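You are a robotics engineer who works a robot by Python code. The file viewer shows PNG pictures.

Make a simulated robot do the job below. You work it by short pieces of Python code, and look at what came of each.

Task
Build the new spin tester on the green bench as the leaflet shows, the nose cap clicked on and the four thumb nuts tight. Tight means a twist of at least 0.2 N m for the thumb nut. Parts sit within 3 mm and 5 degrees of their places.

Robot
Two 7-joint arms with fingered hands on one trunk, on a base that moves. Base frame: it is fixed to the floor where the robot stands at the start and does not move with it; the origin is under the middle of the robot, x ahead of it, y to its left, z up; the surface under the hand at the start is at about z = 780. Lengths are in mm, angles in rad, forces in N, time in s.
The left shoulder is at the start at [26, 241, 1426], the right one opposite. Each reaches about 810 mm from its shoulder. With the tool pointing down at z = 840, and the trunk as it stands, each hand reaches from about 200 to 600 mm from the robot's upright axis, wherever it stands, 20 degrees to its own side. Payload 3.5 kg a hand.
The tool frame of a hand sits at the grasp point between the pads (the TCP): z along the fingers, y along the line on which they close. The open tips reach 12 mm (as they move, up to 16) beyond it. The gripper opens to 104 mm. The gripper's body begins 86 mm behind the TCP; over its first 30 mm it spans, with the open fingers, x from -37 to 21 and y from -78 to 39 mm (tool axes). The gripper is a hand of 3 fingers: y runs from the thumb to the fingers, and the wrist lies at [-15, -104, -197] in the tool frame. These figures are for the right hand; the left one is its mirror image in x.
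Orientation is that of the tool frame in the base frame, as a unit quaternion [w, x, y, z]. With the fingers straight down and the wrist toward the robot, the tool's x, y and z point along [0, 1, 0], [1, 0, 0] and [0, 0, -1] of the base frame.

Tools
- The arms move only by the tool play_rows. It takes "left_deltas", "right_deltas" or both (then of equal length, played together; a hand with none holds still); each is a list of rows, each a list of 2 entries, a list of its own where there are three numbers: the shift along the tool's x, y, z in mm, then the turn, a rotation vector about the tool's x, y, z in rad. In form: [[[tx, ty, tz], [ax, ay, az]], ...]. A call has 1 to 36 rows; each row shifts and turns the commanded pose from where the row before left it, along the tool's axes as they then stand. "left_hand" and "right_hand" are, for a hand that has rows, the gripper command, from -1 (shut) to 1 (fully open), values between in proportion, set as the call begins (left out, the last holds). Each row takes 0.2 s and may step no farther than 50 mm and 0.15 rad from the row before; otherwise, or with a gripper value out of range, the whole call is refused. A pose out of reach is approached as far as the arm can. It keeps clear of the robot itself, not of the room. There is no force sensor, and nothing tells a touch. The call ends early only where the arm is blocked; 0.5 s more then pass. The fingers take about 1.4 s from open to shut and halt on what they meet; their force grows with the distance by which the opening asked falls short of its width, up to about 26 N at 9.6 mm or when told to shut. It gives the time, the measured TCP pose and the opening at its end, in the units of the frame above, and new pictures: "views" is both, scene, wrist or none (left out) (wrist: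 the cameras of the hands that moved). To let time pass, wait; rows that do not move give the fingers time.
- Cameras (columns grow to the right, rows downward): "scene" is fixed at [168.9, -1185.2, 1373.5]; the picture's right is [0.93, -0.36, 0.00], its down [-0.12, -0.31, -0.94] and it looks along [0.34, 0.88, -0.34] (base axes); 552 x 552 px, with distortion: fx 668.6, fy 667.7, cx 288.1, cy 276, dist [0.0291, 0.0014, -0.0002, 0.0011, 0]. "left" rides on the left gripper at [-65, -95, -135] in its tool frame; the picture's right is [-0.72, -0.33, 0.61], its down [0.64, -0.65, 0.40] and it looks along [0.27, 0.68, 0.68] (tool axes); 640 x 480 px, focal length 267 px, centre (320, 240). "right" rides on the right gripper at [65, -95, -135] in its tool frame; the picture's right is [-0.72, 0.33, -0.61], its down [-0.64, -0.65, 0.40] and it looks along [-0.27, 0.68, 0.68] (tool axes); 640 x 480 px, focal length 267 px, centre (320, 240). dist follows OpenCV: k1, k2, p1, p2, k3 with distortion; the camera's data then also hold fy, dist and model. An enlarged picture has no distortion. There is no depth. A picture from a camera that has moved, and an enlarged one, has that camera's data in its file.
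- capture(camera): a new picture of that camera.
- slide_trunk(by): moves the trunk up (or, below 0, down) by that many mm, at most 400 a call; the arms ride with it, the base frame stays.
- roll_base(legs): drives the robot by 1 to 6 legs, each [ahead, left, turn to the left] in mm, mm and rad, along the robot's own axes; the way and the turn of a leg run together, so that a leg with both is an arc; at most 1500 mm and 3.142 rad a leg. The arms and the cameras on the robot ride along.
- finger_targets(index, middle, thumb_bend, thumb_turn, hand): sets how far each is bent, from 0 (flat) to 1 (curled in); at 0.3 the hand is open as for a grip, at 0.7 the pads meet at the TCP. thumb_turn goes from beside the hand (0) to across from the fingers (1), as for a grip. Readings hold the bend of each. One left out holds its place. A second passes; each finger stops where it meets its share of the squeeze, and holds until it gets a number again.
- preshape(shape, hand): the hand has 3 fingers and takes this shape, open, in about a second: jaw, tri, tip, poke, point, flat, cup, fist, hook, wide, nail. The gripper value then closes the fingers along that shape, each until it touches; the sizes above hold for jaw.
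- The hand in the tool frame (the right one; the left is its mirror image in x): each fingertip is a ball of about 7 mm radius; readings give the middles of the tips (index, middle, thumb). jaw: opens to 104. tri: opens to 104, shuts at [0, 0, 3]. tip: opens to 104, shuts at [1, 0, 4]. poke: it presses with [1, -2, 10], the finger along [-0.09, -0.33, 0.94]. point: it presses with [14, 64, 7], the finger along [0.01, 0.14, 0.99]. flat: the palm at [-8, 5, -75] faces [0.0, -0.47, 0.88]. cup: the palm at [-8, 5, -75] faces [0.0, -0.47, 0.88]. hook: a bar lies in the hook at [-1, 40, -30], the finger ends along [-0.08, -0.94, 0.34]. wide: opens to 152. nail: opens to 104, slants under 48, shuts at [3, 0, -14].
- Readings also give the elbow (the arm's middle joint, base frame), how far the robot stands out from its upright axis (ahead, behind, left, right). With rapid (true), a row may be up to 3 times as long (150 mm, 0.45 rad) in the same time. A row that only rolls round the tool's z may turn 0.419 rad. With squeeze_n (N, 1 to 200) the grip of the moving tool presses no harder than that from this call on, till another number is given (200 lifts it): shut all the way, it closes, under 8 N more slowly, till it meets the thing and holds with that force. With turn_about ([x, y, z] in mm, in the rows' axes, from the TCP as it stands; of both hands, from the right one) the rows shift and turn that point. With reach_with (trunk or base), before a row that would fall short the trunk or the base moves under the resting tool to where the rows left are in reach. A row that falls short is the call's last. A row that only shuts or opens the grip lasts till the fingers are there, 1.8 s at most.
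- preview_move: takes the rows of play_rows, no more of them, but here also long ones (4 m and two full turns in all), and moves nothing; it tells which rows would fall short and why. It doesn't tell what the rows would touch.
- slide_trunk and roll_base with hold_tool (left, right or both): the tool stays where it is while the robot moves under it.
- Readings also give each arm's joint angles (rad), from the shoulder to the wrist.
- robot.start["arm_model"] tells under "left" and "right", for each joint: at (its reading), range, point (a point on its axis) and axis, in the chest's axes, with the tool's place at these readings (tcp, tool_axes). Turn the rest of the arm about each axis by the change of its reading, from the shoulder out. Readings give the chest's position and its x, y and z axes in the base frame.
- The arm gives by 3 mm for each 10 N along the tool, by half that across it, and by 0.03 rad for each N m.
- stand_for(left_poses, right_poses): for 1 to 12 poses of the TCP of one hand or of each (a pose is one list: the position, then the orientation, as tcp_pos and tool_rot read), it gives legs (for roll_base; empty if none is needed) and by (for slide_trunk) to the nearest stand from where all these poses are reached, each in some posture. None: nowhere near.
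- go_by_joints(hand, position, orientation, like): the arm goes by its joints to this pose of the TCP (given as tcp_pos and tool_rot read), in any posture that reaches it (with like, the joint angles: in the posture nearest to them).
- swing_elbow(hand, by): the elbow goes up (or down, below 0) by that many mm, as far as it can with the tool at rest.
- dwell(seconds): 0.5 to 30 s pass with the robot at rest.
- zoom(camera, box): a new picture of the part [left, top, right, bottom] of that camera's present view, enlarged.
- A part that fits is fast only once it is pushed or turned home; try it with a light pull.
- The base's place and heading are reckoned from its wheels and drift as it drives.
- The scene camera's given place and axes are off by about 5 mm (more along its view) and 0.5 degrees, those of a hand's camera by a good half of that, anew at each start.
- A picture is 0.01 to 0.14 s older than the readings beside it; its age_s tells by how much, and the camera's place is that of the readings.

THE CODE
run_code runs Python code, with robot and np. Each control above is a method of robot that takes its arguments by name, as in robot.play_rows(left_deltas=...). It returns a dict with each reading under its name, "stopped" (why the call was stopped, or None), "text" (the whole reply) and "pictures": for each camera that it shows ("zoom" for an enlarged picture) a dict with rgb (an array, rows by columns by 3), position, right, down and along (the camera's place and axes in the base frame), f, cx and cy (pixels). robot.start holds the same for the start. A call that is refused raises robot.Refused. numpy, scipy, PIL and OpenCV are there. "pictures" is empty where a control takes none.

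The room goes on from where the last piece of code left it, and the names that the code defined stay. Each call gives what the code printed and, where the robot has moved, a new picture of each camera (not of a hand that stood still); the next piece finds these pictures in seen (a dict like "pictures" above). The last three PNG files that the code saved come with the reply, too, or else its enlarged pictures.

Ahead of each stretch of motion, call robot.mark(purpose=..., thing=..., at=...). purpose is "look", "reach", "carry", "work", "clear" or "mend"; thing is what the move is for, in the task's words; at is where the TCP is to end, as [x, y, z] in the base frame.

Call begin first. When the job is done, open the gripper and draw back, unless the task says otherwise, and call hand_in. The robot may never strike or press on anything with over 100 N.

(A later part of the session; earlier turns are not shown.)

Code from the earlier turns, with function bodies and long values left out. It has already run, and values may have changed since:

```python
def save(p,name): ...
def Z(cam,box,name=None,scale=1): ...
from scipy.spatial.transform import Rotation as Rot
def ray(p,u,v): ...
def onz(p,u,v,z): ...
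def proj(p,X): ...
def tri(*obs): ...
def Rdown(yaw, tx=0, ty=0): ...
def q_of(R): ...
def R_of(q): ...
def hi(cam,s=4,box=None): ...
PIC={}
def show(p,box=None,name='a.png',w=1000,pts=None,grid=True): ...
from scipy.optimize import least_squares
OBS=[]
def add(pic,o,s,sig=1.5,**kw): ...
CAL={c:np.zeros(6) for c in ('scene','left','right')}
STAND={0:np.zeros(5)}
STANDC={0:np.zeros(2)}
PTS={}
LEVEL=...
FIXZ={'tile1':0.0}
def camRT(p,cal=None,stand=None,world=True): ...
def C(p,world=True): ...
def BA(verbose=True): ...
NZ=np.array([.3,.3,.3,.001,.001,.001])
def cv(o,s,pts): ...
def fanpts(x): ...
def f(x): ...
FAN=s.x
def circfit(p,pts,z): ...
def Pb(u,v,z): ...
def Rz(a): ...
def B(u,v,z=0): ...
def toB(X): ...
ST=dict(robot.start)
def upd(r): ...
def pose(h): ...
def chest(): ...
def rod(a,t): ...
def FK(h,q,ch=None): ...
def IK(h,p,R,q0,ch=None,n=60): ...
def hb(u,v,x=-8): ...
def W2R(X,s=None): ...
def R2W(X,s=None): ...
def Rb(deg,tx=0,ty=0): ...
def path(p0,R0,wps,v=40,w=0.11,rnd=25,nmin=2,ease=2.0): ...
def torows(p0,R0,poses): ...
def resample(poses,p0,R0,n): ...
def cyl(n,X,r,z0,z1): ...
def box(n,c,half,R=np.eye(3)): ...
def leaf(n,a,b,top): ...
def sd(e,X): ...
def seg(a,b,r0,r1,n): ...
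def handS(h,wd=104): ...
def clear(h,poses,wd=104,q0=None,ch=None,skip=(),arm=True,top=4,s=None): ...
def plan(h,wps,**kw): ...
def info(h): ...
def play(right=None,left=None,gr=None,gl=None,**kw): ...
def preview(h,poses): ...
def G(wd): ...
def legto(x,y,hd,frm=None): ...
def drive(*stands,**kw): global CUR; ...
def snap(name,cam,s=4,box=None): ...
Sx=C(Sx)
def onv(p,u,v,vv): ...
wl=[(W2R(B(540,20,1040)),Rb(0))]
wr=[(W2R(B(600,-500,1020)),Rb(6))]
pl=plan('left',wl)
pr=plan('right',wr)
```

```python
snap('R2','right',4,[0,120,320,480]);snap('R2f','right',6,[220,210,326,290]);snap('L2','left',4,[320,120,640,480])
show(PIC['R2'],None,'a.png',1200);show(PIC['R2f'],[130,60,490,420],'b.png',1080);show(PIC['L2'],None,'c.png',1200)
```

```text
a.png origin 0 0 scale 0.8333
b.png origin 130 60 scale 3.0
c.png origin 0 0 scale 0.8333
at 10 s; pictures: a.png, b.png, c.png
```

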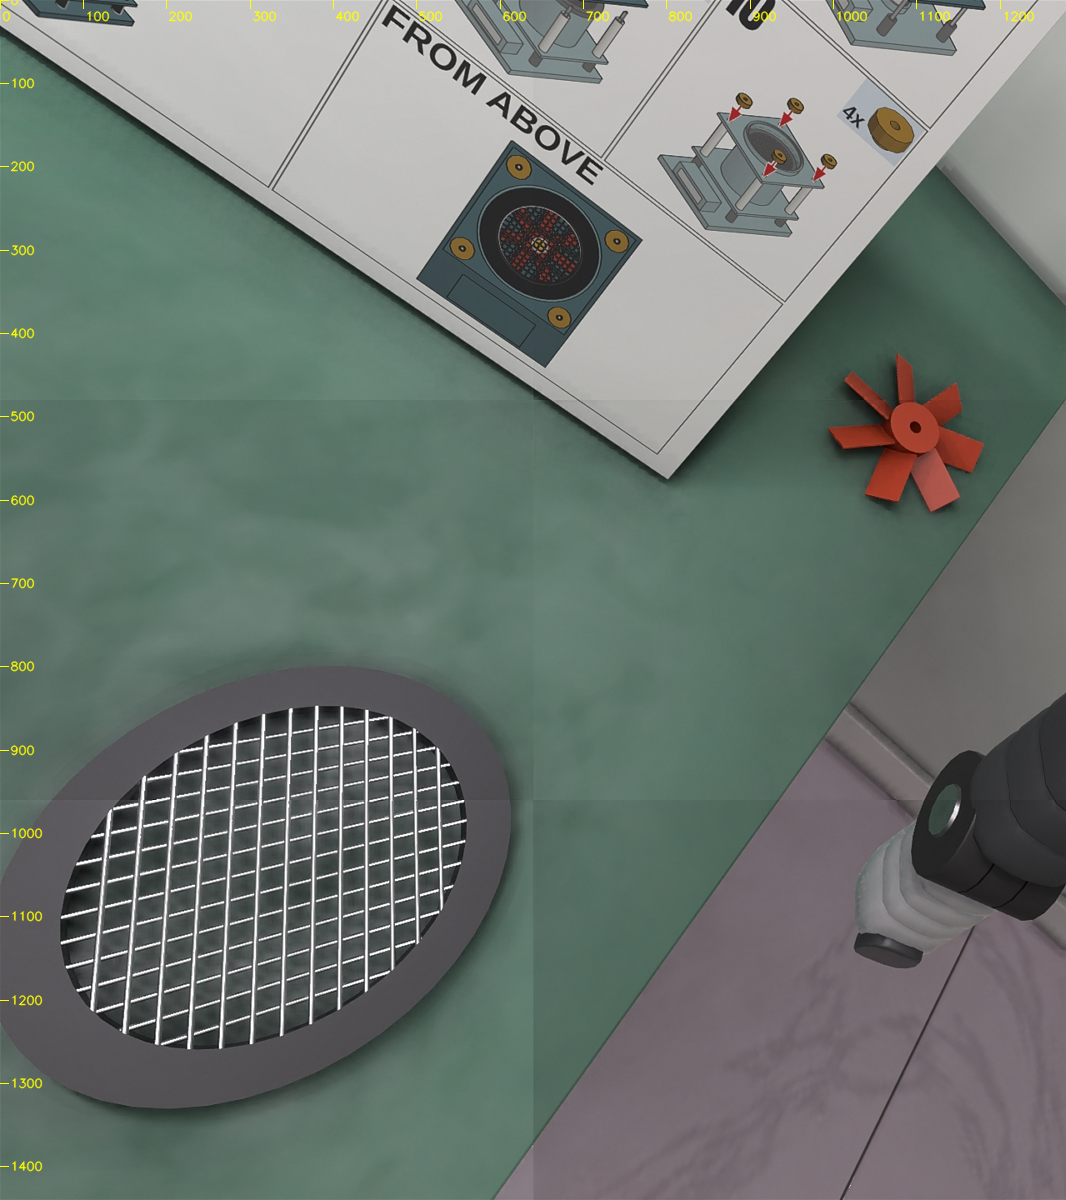

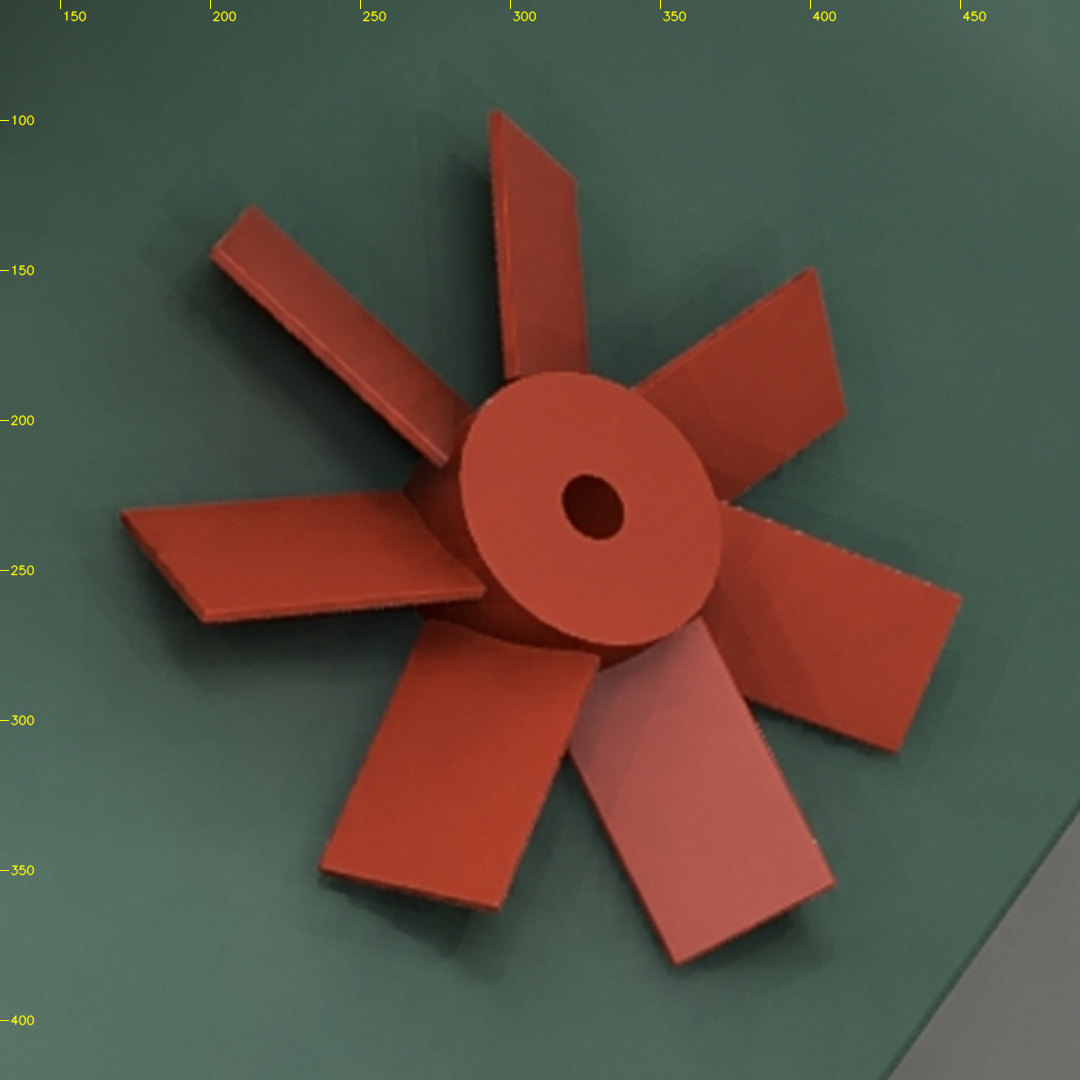

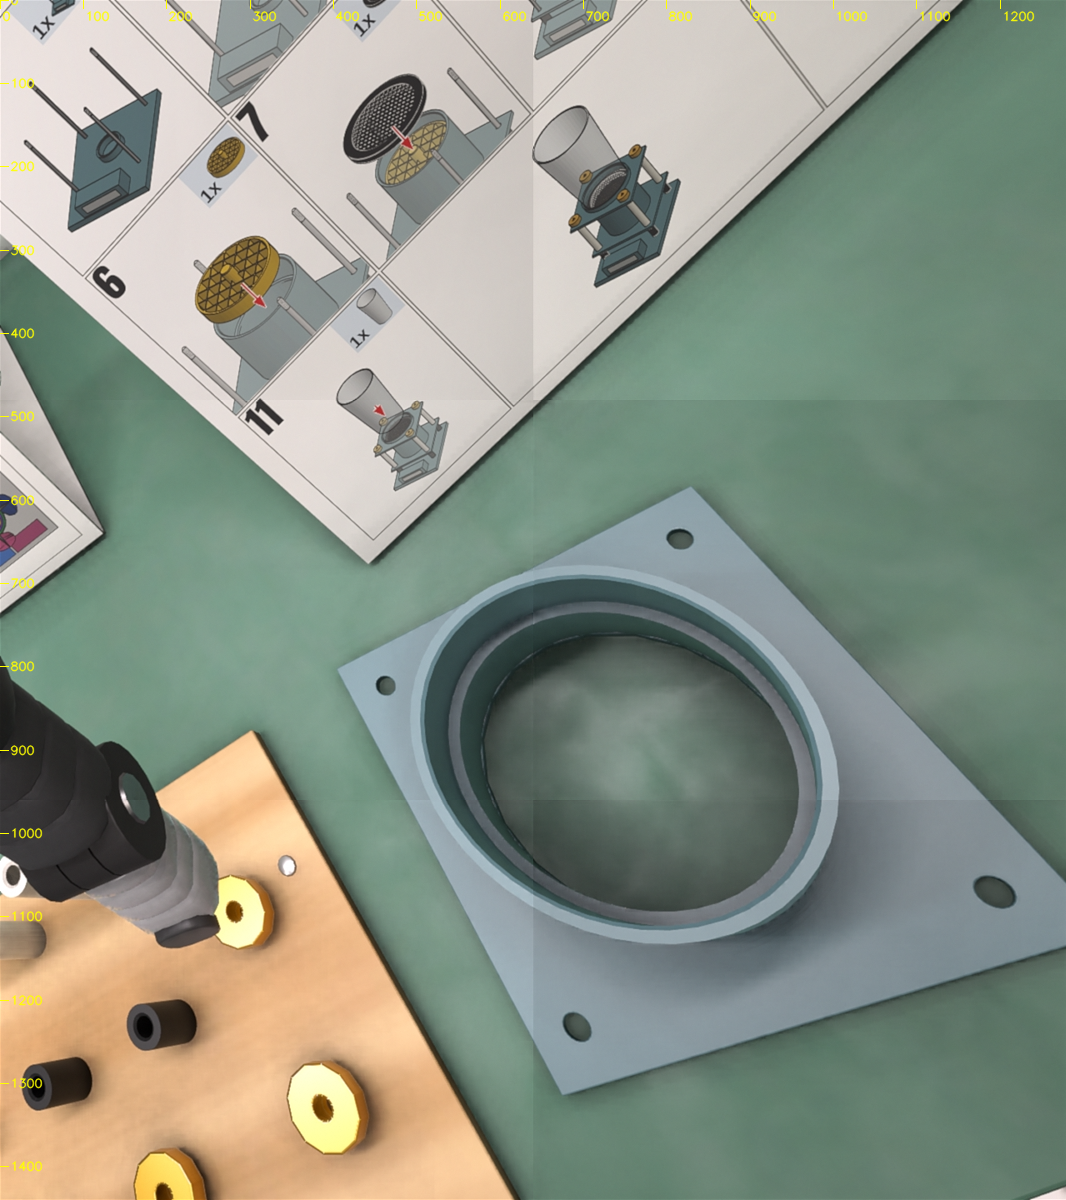

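```python
add('L2',(0,0),.8333,dFR=(994,891),dFL=(577,1026),dBL=(386,685),dBR=(680,538),scr1=(287,865),bdBR=(254,731),nutA=(323,1107),nutD=(235,911),b4=(144,1026),b3=(37,1087),lBL=(369,563),kBR=(103,531))
add('R2f',(130,60),3,1,fanH=(593,506),f1h=(500,908),f2h=(834,881),f3h=(961,598),f4h=(813,267),f2l=(678,963),f1l=(320,870))
add('Sfan',(80,130),3,1,fanH=(595,303),f1h=(846,515),f2h=(1032,385),f3h=(888,212),f4h=(536,122),f2l=(993,527),f1l=(706,611))
add('R2',(0,0),.8333,lBR=(668,478),p1=(518,166),p2=(616,241),p3=(462,247),p4=(559,317))
add('S0',(0,0),.4529,3,lBR=(1097,792),p1=(1009,639),p2=(1054,657),p3=(988,692),p4=(1032,712))
LEVEL+=[['f1h','f2h','f3h','f4h'],['f1l','f2l'],['lBL','lBR']]
BA()
print({n:PTS[n].round(1).tolist() for n in ('nutA','w4','b4','dFL','dFR','bdFR','fanH','f1h','f1l','lBL','lBR')},np.linalg.norm(PTS['dFL']-PTS['dFR']),np.linalg.norm(PTS['dFL']-PTS['dBL']))
robot.mark(purpose='reach',thing='fan',at=[868,-315,792])
upd(robot.preshape(shape='tip',hand='right'));info('right')
```

```text
scene [ 0.02  5.38 -0.1 ] [-0.08 -0.04 -0.12]
left [-0.28 -1.33 -4.81] [-0.22  0.18  0.11]
right [-2.11 -0.88  1.31] [-0.11 -0.19 -0.08]
stand 1 [ 0.35 -1.32] 0.58
L0 rms 0.9 [] ('nz', [-0.03, -0.04, -0.08], [-0.02, 0.01, 0.06])
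L1 rms 1.3 [('lBL', [1.8, 3.0])] ('nz', [0.06, 0.09, 0.15], [0.04, -0.0, -0.05])
L2 rms 0.7 [] ('nz', [-0.05, -0.08, -0.01], [-0.02, 0.01, -0.01])
R0 rms 0.9 [] ('nz', [0.03, 0.04, -0.13], [0.07, 0.02, -0.07])
R1 rms 1.5 [] ('nz', [-0.04, 0.01, -0.03], [-0.01, 0.02, 0.0])
R2 rms 0.3 [] ('nz', [-0.18, 0.04, -0.05], [0.0, 0.05, 0.02])
R2f rms 71.7 [('f4h', [-140.6, 1.0]), ('f3h', [-80.2, -0.7]), ('f1h', [66.9, 0.6])] ('nz', [0.23, -0.06, 0.19], [-0.05, -1.96, 0.04])
S0 rms 1.2 [] 
Sfan rms 24.5 [('f2l', [-1.0, 51.1]), ('f1h', [-1.8, -31.2]), ('f3h', [1.9, 19.6])] 
{'nutA': [417.8, 209.4, 801.1], 'w4': [504.0, 275.3, 870.6], 'b4': [450.6, 264.3, 816.6], 'dFL': [427.0, 122.7, 784.1], 'dFR': [440.5, 3.8, 784.1], 'bdFR': [386.2, 161.5, 786.3], 'fanH': [873.1, -294.7, 784.3], 'f1h': [865.0, -342.0, 796.2], 'f1l': [864.6, -324.5, 766.0], 'lBL': [596.1, 121.8, 783.7], 'lBR': [749.1, -266.9, 783.7]} 119.72224317165706 119.18876572546738
right t 11.4 tcp [ 692.7 -360.1 1020.5] benchW [ 600.  -498.7 1020.5] yaw/tilt [5.98 0.07 0.09] w 103.2 q [1.011, 0.709, -0.518, 2.224, 0.829, -1.876, 0.757] elbowB [ 389. -711. 1037.] tips [[0.4, 58.8, 3.2], [-9.0, -4.1, -41.5], [0.1, -59.4, 2.0]]
at 11 s; pictures: scene
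```

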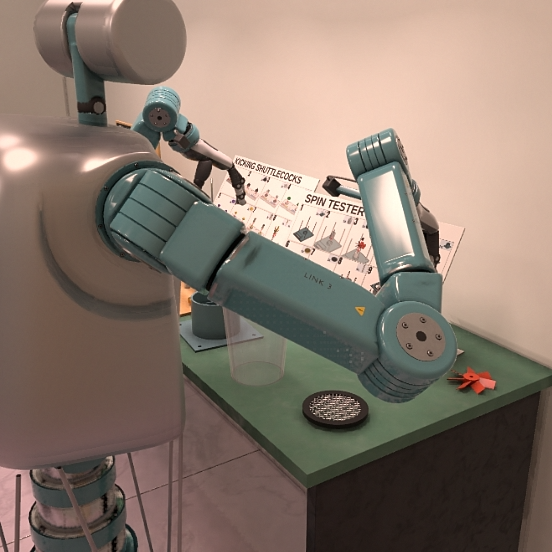

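```python
fn=('fanH','f1h','f2h','f3h','f4h','f2l','f1l')
OBS[:]=[o for o in OBS if not(o[0]=='R2f')]
for n in fn: PTS.pop(n,None)
H,L,c=fanpts(FAN);print(((proj(C('R2f'),H)-[130,60])*3).round(),((proj(C('R2f'),c)-[130,60])*3).round())
add('R2f',(130,60),3,1,fanH=(593,506),f1h=(834,881),f2h=(961,598),f3h=(813,267),f4h=(499,110),f1l=(678,963),f2l=(898,752))
BA()
print({n:PTS[n].round(1).tolist() for n in ('nutA','w4','b4','dFL','dFR','bdFR','fanH','f1h','f1l','lBL','lBR')},np.linalg.norm(PTS['dFL']-PTS['dFR']),np.linalg.norm(PTS['dFL']-PTS['dBL']))
```

```text
[[859. 875.]
 [986. 588.]
 [840. 258.]
 [523.  99.]
 [242. 236.]
 [230. 603.]
 [520. 897.]] [618. 496.]
scene [-0.66  4.33 -1.4 ] [-0.08  0.02 -0.22]
left [-0.32 -1.46 -4.64] [-0.18  0.06  0.06]
right [-2.29 -0.87  1.66] [-0.03 -0.15  0.06]
stand 1 [-0.3  -0.91] 0.46
L0 rms 0.9 [] ('nz', [-0.01, -0.05, -0.1], [-0.02, 0.01, 0.03])
L1 rms 1.2 [('lBL', [1.7, 2.9])] ('nz', [0.05, 0.07, 0.11], [0.03, -0.01, -0.02])
L2 rms 0.7 [] ('nz', [-0.06, -0.06, 0.04], [-0.01, 0.01, -0.0])
R0 rms 0.9 [] ('nz', [0.01, 0.05, -0.06], [0.03, 0.01, -0.03])
R1 rms 1.5 [] ('nz', [-0.02, -0.01, -0.04], [-0.01, 0.01, 0.02])
R2 rms 0.3 [] ('nz', [0.01, -0.01, 0.01], [-0.0, -0.0, 0.0])
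R2f rms 0.3 [] ('nz', [0.03, -0.0, 0.04], [-0.0, -0.02, 0.0])
S0 rms 0.9 [] 
Sfan rms 0.3 [] 
{'nutA': [418.9, 209.7, 801.2], 'w4': [505.0, 275.6, 870.9], 'b4': [451.8, 264.7, 816.7], 'dFL': [428.1, 123.0, 784.4], 'dFR': [441.4, 4.2, 784.4], 'bdFR': [387.2, 161.8, 786.4], 'fanH': [864.8, -305.5, 792.4], 'f1h': [863.9, -347.6, 790.7], 'f1l': [850.5, -345.2, 781.5], 'lBL': [597.2, 122.0, 784.3], 'lBR': [749.8, -267.2, 784.3]} 119.62428688241432 119.2774383241212
at 11 s; pictures: none, as the robot has not moved
```

```python
ZT=780.3
def fanfit(p,hiP,loP,hole,x0):
    def f(x):
        H,L,c=fanpts(np.r_[x[:3],41.7,6.7,10.5,1.3,12.1]);H=H+[0,0,x[3]];L=L+[0,0,x[3]];c=c+[0,0,x[3]]
        return np.nan_to_num(np.r_[(proj(p,H)-hiP).ravel(),(proj(p,L)-loP).ravel(),proj(p,c)-hole,x[3]*5])
    s=least_squares(f,np.r_[x0[:3],0]);print(s.x,np.degrees(s.x[2]),np.abs(s.fun).max());return s.x
fx=fanfit(C('R2f'),cv((130,60),3,[(834,881),(961,598),(813,267),(499,110),(213,252),(203,613),(500,908)]),cv((130,60),3,[(678,963),(898,752),(846,412),(575,179),(253,205),(122,511),(320,870)]),cv((130,60),3,[(593,506)])[0],FAN)
def fangrip(fx,off=2.5):
    c=np.r_[fx[:2],0];P=[]
    for k in (6,2):
        a=fx[2]+k*2*np.pi/7;P.append(c+48.7*np.array([np.cos(a),np.sin(a),0])+off*np.array([-np.sin(a),np.cos(a),0]))
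    P=[W2R(x) for x in P];d=P[1]-P[0];return (P[0]+P[1])/2,np.arctan2(d[1],d[0]),np.linalg.norm(d)-14
m,yaw,wd=fangrip(fx);print(m,np.degrees(yaw),wd)
Rf=Rdown(yaw)
pr=plan('right',[(m+[-40,-15,900],Rf),(m+[0,0,825],Rf)],rnd=50)
clear('right',pr);preview('right',pr+[(m+[0,0,792],Rf)])
play(right=pr,gr=G(92))
```

```text
[ 864.72 -305.56   -1.76   -0.02] -100.95820654410635 1.7427884442100776
[ 867.77 -320.51    0.  ] 17.238169669572862 81.08301541011268
right clear: [('table', 33, 'finger', 8), ('leafS', 63, 'cam', 8), ('wall', 102, 'finger', 8), ('screen', 152, 'finger', 5)] ('ikerr 0.0', 'q', [0.99, 0.41, -0.73, 1.23, 0.53, -1.12, 0.41], 'elbow', [418.0, -628.0, 1001.0])
every row is in reach
right err [-1.2  0.9 -1.9] [-0.09  0.07  0.01]
right t 13.7 tcp [ 866.6 -319.6  823.1] benchW [ 777.5 -496.1  823.1] yaw/tilt [ 4.68  0.09 -0.07] w 93.0 q [1.007, 0.417, -0.761, 1.222, 0.55, -1.112, 0.424] elbowB [ 419. -630. 1006.] tips [[1.4, 54.0, 4.3], [-9.0, -3.6, -46.5], [-0.5, -54.8, 2.7]]
at 14 s; pictures: scene, right
```

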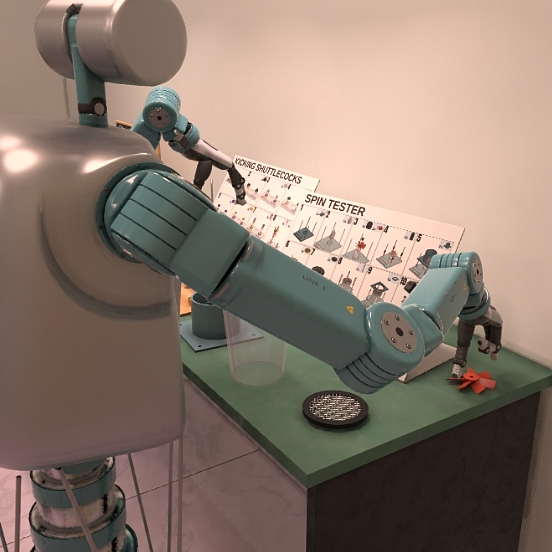

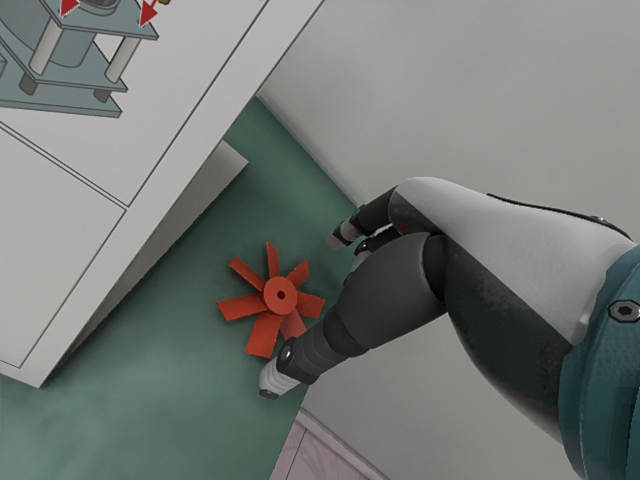

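```python
snap('R3','right',4,[200,200,360,420]);snap('S3','scene',6,[430,315,522,407])
def tipsW(h):
    p,R=pose(h);return R2W(np.array(ST[h+'_fingertips'])@R.T+p)
H,L,c=fanpts(np.r_[fx[:3],41.7,6.7,10.5,1.3,12.1])
show(PIC['R3'],None,'a.png',1200,[proj(C('R3'),H),proj(C('R3'),L),proj(C('R3'),c),proj(C('R3'),tipsW('right'))])
show(PIC['S3'],None,'b.png',1104,[proj(C('S3'),tipsW('right')),proj(C('S3'),H)])
```

```text
a.png origin 0 0 scale 1.25
b.png origin 0 0 scale 2.0
at 14 s; pictures: a.png, b.png
```

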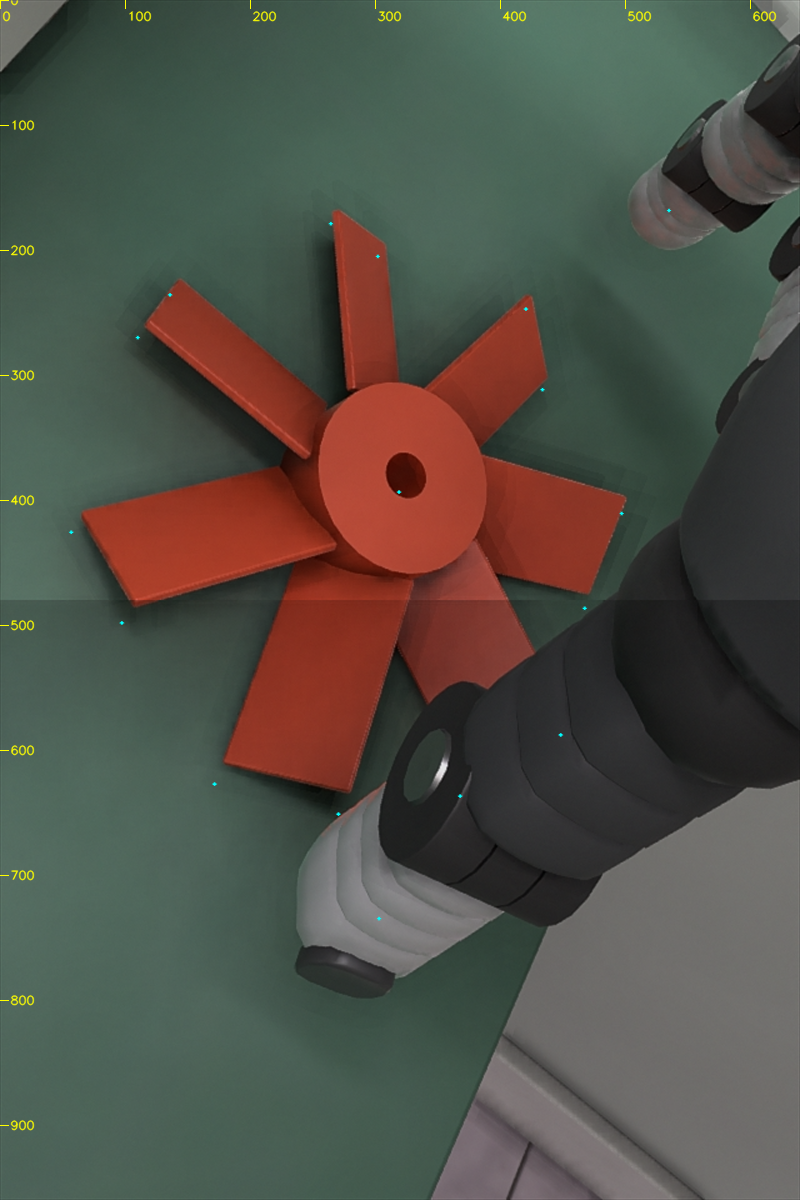

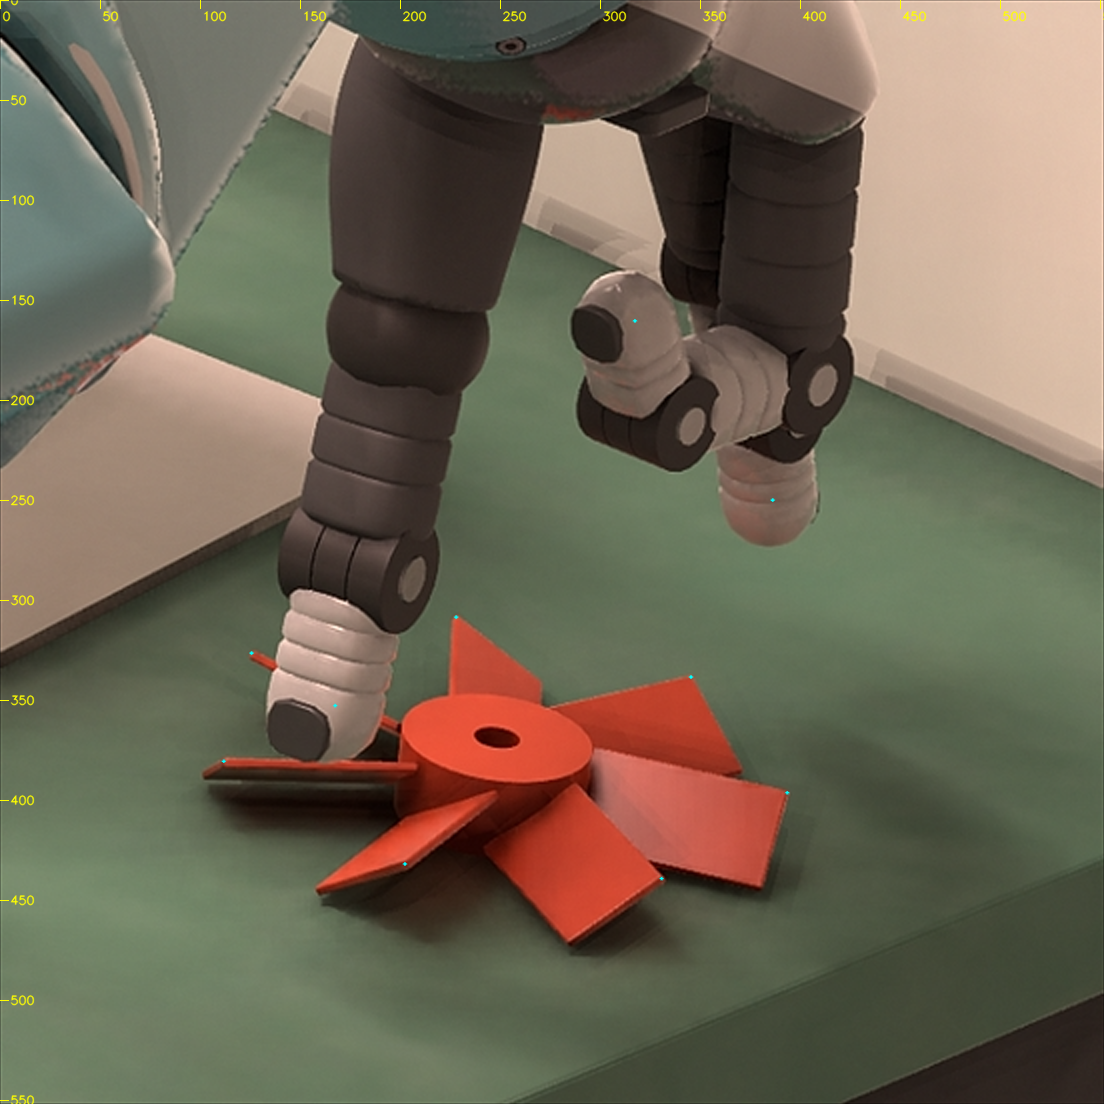

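```python
add('R3',(0,0),1.25,1,fanH=(406,475),f2h=(626,496),f3h=(530,295),f4h=(340,210),f2l=(589,593),f5h=(147,320),f6h=(135,600),f7h=(349,790),f7l=(224,762),f6l=(83,512))
add('R2f',(130,60),3,1,f5h=(213,252),f6h=(203,613),f7h=(500,908),f7l=(320,870),f6l=(122,511))
add('Sfan',(80,130),3,1,f5h=(230,174),f6h=(189,335),f7h=(461,494),f7l=(325,530),f6l=(155,360))
LEVEL[5]+=['f5h','f6h','f7h'];LEVEL[6]+=['f6l','f7l']
BA()
print({n:PTS[n].round(1).tolist() for n in ('nutA','w4','b4','dFL','dFR','bdFR','fanH','f1h','f1l','lBL','lBR')},np.linalg.norm(PTS['dFL']-PTS['dFR']),np.linalg.norm(PTS['dFL']-PTS['dBL']))
print(proj(C('S3'),tipsW('right'))*2,proj(C('R3'),tipsW('right'))*1.25)
```

```text
scene [-0.69  4.62 -5.5 ] [-0.06  0.1  -0.28]
left [-0.45 -1.63 -4.59] [-0.11 -0.03  0.07]
right [-2.15 -0.6   1.72] [ 0.1  -0.05  0.16]
stand 1 [ 0.12 -1.61] 0.46
L0 rms 0.9 [] ('nz', [-0.01, -0.04, -0.14], [-0.01, 0.02, 0.03])
L1 rms 1.3 [('lBL', [1.8, 2.9])] ('nz', [0.01, 0.08, 0.08], [0.03, -0.0, -0.02])
L2 rms 0.7 [] ('nz', [-0.01, -0.07, 0.11], [-0.01, -0.01, -0.01])
R0 rms 0.9 [] ('nz', [0.02, 0.05, -0.07], [0.03, 0.03, -0.03])
R1 rms 1.5 [] ('nz', [-0.08, -0.0, -0.06], [-0.01, 0.03, 0.03])
R2 rms 0.4 [] ('nz', [0.12, -0.07, 0.04], [-0.01, -0.03, -0.01])
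R2f rms 0.6 [] ('nz', [0.21, 0.13, 0.12], [0.04, -0.09, 0.02])
R3 rms 0.3 [] ('nz', [-0.25, -0.07, -0.07], [-0.01, 0.03, -0.0])
S0 rms 1.0 [] 
Sfan rms 0.7 [] 
{'nutA': [420.3, 209.7, 801.0], 'w4': [506.5, 275.8, 871.0], 'b4': [453.3, 264.8, 816.5], 'dFL': [429.5, 122.9, 784.1], 'dFR': [442.8, 3.8, 784.1], 'bdFR': [388.5, 161.7, 786.2], 'fanH': [868.5, -305.5, 791.6], 'f1h': [867.4, -347.8, 789.9], 'f1l': [854.0, -345.4, 780.5], 'lBL': [599.1, 121.8, 784.1], 'lBR': [751.9, -267.8, 784.1]} 119.83178503071237 119.62428321053838
[[757.52 501.75]
 [620.22 322.82]
 [321.32 706.  ]] [[665.92 211.56]
 [889.47 441.07]
 [376.33 920.58]]
at 14 s; pictures: none, as the robot has not moved
```

```python
TOBS=[] # (pic, handpic, toolpoint, u, v, sig)
def pid(k):
    P=PIC[k];return (P['cam'],)+tuple(np.round(P['position'],1))
NZV={}
def camRT(p,cal=None,stand=None,world=True,nz=None):
    cal=CAL if cal is None else cal; stand=STAND if stand is None else stand
    R=np.stack([p['right'],p['down'],p['along']],1); t=np.array(p['position'],float)
    d=cal[p['cam']]; t=t+R@d[:3]; R=R@rv(d[3:])
    if p['cam']!='scene' and world:
        s=stand[p['stand']];c=np.r_[STANDC[p['stand']],0];Z_=rod([0,0,1],s[2])
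        t=Z_@(t-c)+c+np.r_[s[:2],0];R=Z_@R
        if nz is not None: t=t+nz[:3];R=rv(nz[3:])@R
    return R,t
def rv(a):
    n=np.sqrt(a@a);return np.eye(3) if n<1e-12 else rod(a/n,n)
MOUNT={}
for h,k_ in (('right','R0'),('left','L0')):
    P=PIC[k_];p0=np.array(robot.start[h+'_tcp_pos']);R0_=R_of(robot.start[h+'_tool_rot'])
    MOUNT[h]=(R0_.T@np.stack([P['right'],P['down'],P['along']],1),R0_.T@(P['position']-p0));print(MOUNT[h])
for k_ in ('R1','R2','R2f','R3','L1','L2'):
    P=PIC[k_];p0,R0_=P['tcp'];print(k_,R0_.T@(P['position']-p0),np.degrees(Rot.from_matrix(MOUNT[P['cam']][0].T@R0_.T@np.stack([P['right'],P['down'],P['along']],1)).as_rotvec()))
```

```text
(array([[-0.72, -0.64, -0.27],
       [ 0.33, -0.65,  0.68],
       [-0.61,  0.4 ,  0.68]]), array([  64.56,  -97.59, -134.4 ]))
(array([[-0.72,  0.64,  0.27],
       [-0.33, -0.65,  0.68],
       [ 0.61,  0.4 ,  0.68]]), array([ -65.9,  -96.8, -135.2]))
R1 [  64.28  -96.7  -134.5 ] [-0.04 -0.    0.11]
R2 [  65.4   -95.37 -133.98] [-0.14  0.01  0.03]
R2f [  65.4   -95.37 -133.98] [-0.14  0.01  0.03]
R3 [  64.45  -93.66 -134.83] [0.13 0.03 0.06]
L1 [ -64.76  -94.53 -135.3 ] [-0.07 -0.01 -0.11]
L2 [ -65.18  -94.67 -135.08] [ 0.04  0.06 -0.15]
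at 14 s; pictures: none, as the robot has not moved
```

```python
for k_,h in (('R0','right'),('L0','left')):
    PIC[k_]['tcp']=(np.array(robot.start[h+'_tcp_pos']),R_of(robot.start[h+'_tool_rot']))
MT={'right':np.array([65,-95,-135.]),'left':np.array([-65,-95,-135.])}
MR={}
for h in MT:
    MR[h]=Rot.from_matrix([P['tcp'][1].T@np.stack([P['right'],P['down'],P['along']],1) for P in PIC.values() if P['cam']==h]).mean().as_matrix()
MODE=['tcp']
def camRT(p,cal=None,stand=None,world=True,nz=None):
    cal=CAL if cal is None else cal; stand=STAND if stand is None else stand
    R=np.stack([p['right'],p['down'],p['along']],1); t=np.array(p['position'],float)
    if p['cam']!='scene' and MODE[0]!='given':
        t=p['tcp'][0]+p['tcp'][1]@MT[p['cam']]
        if MODE[0]=='tcp':R=p['tcp'][1]@MR[p['cam']]
    d=cal[p['cam']]; t=t+R@d[:3]; R=R@rv(d[3:])
    if p['cam']!='scene' and world:
        s=stand[p['stand']];c=np.r_[STANDC[p['stand']],0];Z_=rod([0,0,1],s[2])
        t=Z_@(t-c)+c+np.r_[s[:2],0];R=Z_@R
        if nz is not None: t=t+nz[:3];R=rv(nz[3:])@R
    return R,t
def toolcam(h,cal=None):
    d=(CAL if cal is None else cal)[h];return MR[h]@rv(d[3:]),MT[h]+MR[h]@d[:3]
def BA(verbose=True,only=None):
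    cnt={}
    for o in OBS: cnt.setdefault(o[1],[]).append(o)
    lev={n:i for i,g in enumerate(LEVEL) for n in g}
    names=[n for n in cnt if len(cnt[n])>1 or (n in lev and n in PTS) or n in FIXZ]
    for n in names:
        if n not in PTS: PTS[n]=tri(*[(C(o[0]),o[2],o[3]) for o in cnt[n]])[0] if len(cnt[n])>1 else onz(C(cnt[n][0][0]),cnt[n][0][2],cnt[n][0][3],FIXZ[n])
    cams=list(CAL);sts=[s for s in STAND if s!=0];ob=[o for o in OBS if o[1] in names]
    pics=sorted({o[0] for o in ob});wp=sorted({pid(p) for p in pics+[t[1] for t in TOBS] if PIC[p]['cam']!='scene'})
    idx={n:i for i,n in enumerate(names)}
    per={p:([idx[o[1]] for o in ob if o[0]==p],np.array([o[2:] for o in ob if o[0]==p]),wp.index(pid(p)) if PIC[p]['cam']!='scene' else None) for p in pics}
    x0=np.r_[np.concatenate([CAL[c] for c in cams]),np.concatenate([STAND[s][:3] for s in sts]+[[]]),np.concatenate([NZV.get(k,np.zeros(6)) for k in wp]),np.concatenate([PTS[n] for n in names])]
    def un(x):
        cal={c:x[6*i:6*i+6] for i,c in enumerate(cams)};st={0:np.zeros(3)};k=18
        for s in sts: st[s]=x[k:k+3];k+=3
        nz=x[k:k+6*len(wp)].reshape(-1,6);k+=6*len(wp)
        return cal,st,nz,x[k:].reshape(-1,3)
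    LV=[[idx[n] for n in g if n in idx] for g in LEVEL];LV=[g for g in LV if len(g)>1]
    def f(x,det=False):
        cal,st,nz,X=un(x);r=[];D={}
        for p in pics:
            P=PIC[p];ii,m,j=per[p];R,t=camRT(P,cal,st,nz=None if j is None else nz[j]);Y=(X[ii]-t)@R
            e=Y[:,:2]/Y[:,2:]*P['f']+[P['cx'],P['cy']]-m[:,:2];D[p]=e
            r.append((e/m[:,2:]).ravel())
        D['T']=[]
        for p,hp,T,u,v,sg in TOBS:
            P=PIC[p];Rc,tc=toolcam(PIC[hp]['cam'],cal);Y=(T-tc)@Rc
            if p!=hp:
                R,t=camRT(PIC[hp],cal,st,nz=nz[wp.index(pid(hp))]);Xw=R@Y+t;R,t=camRT(P,cal,st);Y=(Xw-t)@R
            e=Y[:2]/Y[2]*P['f']+[P['cx'],P['cy']]-[u,v];D['T'].append(e.round(1).tolist());r.append(e/sg)
        if det: return D
        for c in cams: r.append(cal[c]/(np.array([4,4,7,.006,.006,.006]) if c=='scene' else np.array([2,2,3,.004,.004,.004])))
        for s in sts: r.append(st[s]/[30,30,.03])
        r.append((nz/NZ).ravel())
        for g in LV: z=X[g,2];r.append((z-z.mean())/0.15)
        for n,z in FIXZ.items():
            if n in idx:r.append([(X[idx[n],2]-z)/1])
        return np.concatenate(r)
    J=np.abs(np.array([f(x0+1e-3*np.eye(len(x0))[i])-f(x0) for i in range(len(x0))]).T)>0 if False else None
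    s=least_squares(f,x0,x_scale='jac',loss='soft_l1',f_scale=2,max_nfev=25,ftol=1e-5)
    cal,st,nz,X=un(s.x);CAL.update(cal);STAND.update(st)
    for k,e in zip(wp,nz):NZV[k]=e
    for n in names:PTS[n]=X[idx[n]]
    if verbose:
        print('cost',round(s.cost,1))
        for c in cams:print(c,CAL[c][:3],np.degrees(CAL[c][3:]))
        print('stands',{k:(STAND[k][:2].round(1).tolist(),round(float(np.degrees(STAND[k][2])),2)) for k in sts[-3:]})
        D=f(s.x,True);print('tips',D['T'][-8:])
        for p in pics:
            if only and p not in only: continue
            e=np.linalg.norm(D[p],axis=1);ns=[o[1] for o in ob if o[0]==p];j=per[p][2]
            print(p,'rms',np.sqrt((e**2).mean()).round(1),[(ns[i],D[p][i].round(1).tolist()) for i in np.argsort(-e)[:3] if e[i]>3], ('nz',nz[j][:3].round(1).tolist(),np.degrees(nz[j][3:]).round(2).tolist()) if j is not None else '')
TOBS+=[('S3','R3',PIC['R3']['tips'][0],768.5/2,500.5/2,1.5),('R3','R3',PIC['R3']['tips'][0],671/1.25,207/1.25,2.5)]
for mode in ('given','tcp'):
    MODE[0]=mode;print('==',mode);BA();print(PTS['fanH'],PTS['dFL'],np.linalg.norm(PTS['dFL']-PTS['dFR']))
```

```text
== given
cost 33.1
scene [-0.13  4.18 -5.38] [-0.06  0.06 -0.28]
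left [-0.7  -1.27 -4.99] [-0.14 -0.05  0.05]
right [-2.29 -0.76  1.27] [ 0.11 -0.09  0.13]
stands {1: ([0.2, -1.4], 0.45)}
tips [[-0.5, 0.5], [0.9, -0.7]]
L0 rms 0.9 [] ('nz', [-0.0, -0.0, -0.1], [-0.01, 0.02, 0.03])
L1 rms 1.2 [('lBL', [1.8, 2.9])] ('nz', [0.0, 0.1, 0.1], [0.03, -0.0, -0.02])
L2 rms 0.7 [] ('nz', [0.0, -0.1, 0.1], [-0.0, -0.01, -0.01])
R0 rms 0.9 [] ('nz', [0.0, 0.0, -0.1], [0.03, 0.02, -0.03])
R1 rms 1.5 [] ('nz', [-0.1, -0.0, -0.1], [-0.02, 0.03, 0.02])
R2 rms 0.3 [] ('nz', [0.3, 0.1, 0.1], [0.02, -0.11, 0.01])
R2f rms 0.6 [] ('nz', [0.3, 0.1, 0.1], [0.02, -0.11, 0.01])
R3 rms 0.3 [] ('nz', [-0.2, -0.1, -0.0], [-0.01, 0.02, -0.0])
S0 rms 0.9 [] 
Sfan rms 0.7 [] 
[ 868.27 -305.1   791.81] [429.16 123.41 784.24] 119.8507162240331
== tcp
cost 33.6
scene [ 2.02  3.65 -0.93] [-0.08  0.03 -0.22]
left [-0.94 -2.72 -4.29] [-0.22  0.05  0.08]
right [-1.77 -1.18  1.88] [-0.05 -0.24  0.  ]
stands {1: ([1.9, -0.7], 0.46)}
tips [[-0.3, 0.6], [1.2, -1.3]]
L0 rms 0.9 [] ('nz', [-0.1, -0.1, -0.1], [0.0, 0.02, -0.02])
L1 rms 1.3 [('lBL', [1.4, 3.0])] ('nz', [-0.0, 0.3, 0.1], [0.06, 0.01, 0.02])
L2 rms 0.7 [] ('nz', [0.1, -0.2, -0.0], [-0.06, -0.02, -0.0])
R0 rms 0.9 [] ('nz', [0.0, 0.1, -0.1], [0.03, -0.02, -0.0])
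R1 rms 1.5 [] ('nz', [-0.1, -0.1, -0.1], [-0.03, 0.04, 0.01])
R2 rms 0.3 [] ('nz', [-0.0, 0.0, -0.1], [0.01, 0.01, -0.01])
R2f rms 0.6 [] ('nz', [-0.0, 0.0, -0.1], [0.01, 0.01, -0.01])
R3 rms 0.3 [] ('nz', [0.1, -0.0, 0.1], [-0.0, -0.02, 0.0])
S0 rms 0.9 [] 
Sfan rms 0.7 [] 
[ 868.53 -304.67  792.28] [431.09 123.59 784.66] 119.6991401255312
at 14 s; pictures: none, as the robot has not moved
```

```python
def C(p,world=True):
    if isinstance(p,str): p=PIC[p]
    nz=NZV.get((p['cam'],)+tuple(np.round(p['position'],1))) if p['cam']!='scene' else None
    R,t=camRT(p,world=world,nz=nz);q=dict(p);q.update(position=t,right=R[:,0],down=R[:,1],along=R[:,2]);return q
Hs=np.array([PTS['f%dh'%i] for i in range(1,8)]);c=Hs.mean(0);print(c,PTS['fanH'],np.linalg.norm(Hs-c,axis=1))
a=np.unwrap(np.arctan2(*(Hs-c)[:,1::-1].T))-np.arange(7)*2*np.pi/7-np.arctan2(6.7,41.7);print(np.degrees(a))
fx=np.r_[c[:2],a.mean()]
m,yaw,wd=fangrip(fx,3.2)
Rf=Rdown(yaw-np.radians(2.0),np.radians(-1.0))
ti,tt=np.array([2.2,48,5.5]),np.array([-1.1,-48.6,3.6])
print(Rf@ti,Rf@tt)
pg=m+[0,0,789.2]-Rf@(ti+tt)/2;print(pg)
pr=plan('right',[(pg+[0,0,12],Rf,20),(pg,Rf,8)],v=20,rnd=6)
play(right=pr)
snap('S4','scene',6,[430,330,522,422]);show(PIC['S4'],None,'a.png',1104)
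```

```text
[ 868.74 -304.63  790.63] [ 868.53 -304.67  792.28] [42.21 42.25 42.17 42.21 42.47 42.27 42.34]
[-100.7  -100.85 -100.72 -101.07 -100.7  -100.95 -100.55]
[45.56 15.55 -4.66] [-46.29 -14.62  -4.45]
[ 870.15 -320.2   793.75]
right err [ 1.7 -0.7  0.2] [ 0.04 -0.14  0.35]
right t 15.5 tcp [ 871.8 -320.9  794. ] benchW [ 784.5 -498.7  794. ] yaw/tilt [ 4.01 -1.15 -0.  ] w 93.0 q [0.972, 0.396, -0.764, 1.155, 0.51, -1.016, 0.431] elbowB [ 414. -624.  993.] tips [[1.4, 54.0, 4.3], [-9.0, -3.6, -46.5], [-0.5, -54.8, 2.7]]
a.png origin 0 0 scale 2.0
at 16 s; pictures: scene, right, a.png
```

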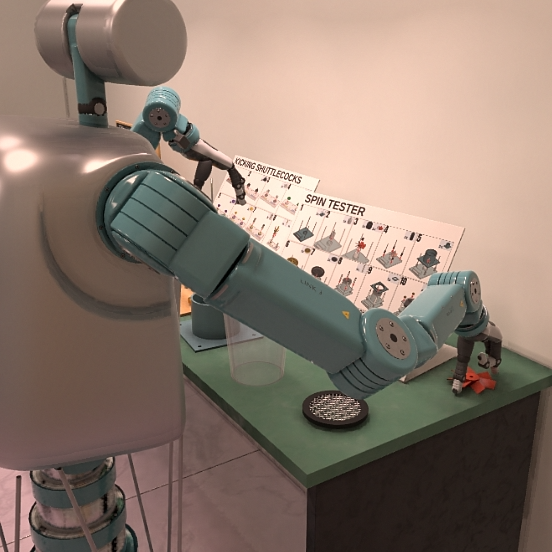

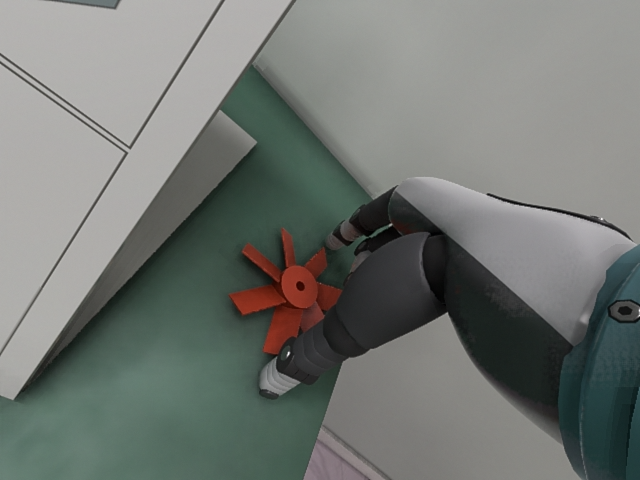

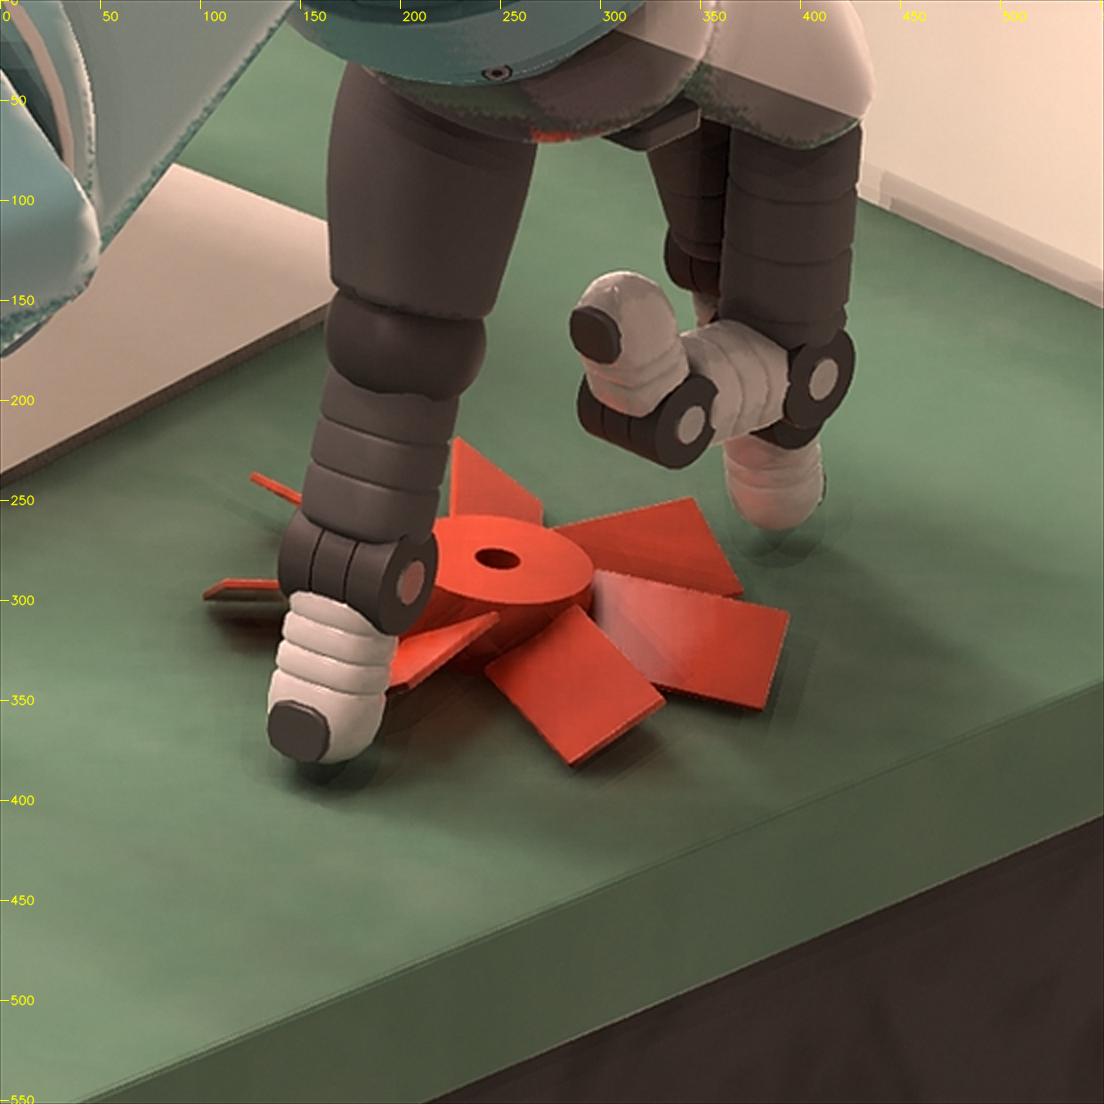

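```python
robot.mark(purpose='reach',thing='fan',at=pg.tolist())
play(right=[(pg,Rf)]*2,gr=-1,squeeze_n=10)
snap('R5','right',4,[215,190,375,410]);snap('S5','scene',6,[430,330,522,422]);show(PIC['S5'],None,'a.png',1104);show(PIC['R5'],None,'b.png',1000)
```

```text
right err [0.4 1.1 0.6] [-0.05 -0.07 -0.13]
right t 16.4 tcp [ 870.5 -319.1  794.4] benchW [ 783.6 -496.7  794.4] yaw/tilt [ 3.53 -1.05 -0.07] w 78.5 q [0.969, 0.394, -0.764, 1.162, 0.499, -1.021, 0.447] elbowB [ 416. -622.  992.] tips [[-0.3, 44.2, 4.2], [-9.0, -3.6, -46.5], [-0.2, -48.5, 2.9]]
a.png origin 0 0 scale 2.0
b.png origin 0 0 scale 1.0417
at 16 s; pictures: scene, right, a.png, b.png
```

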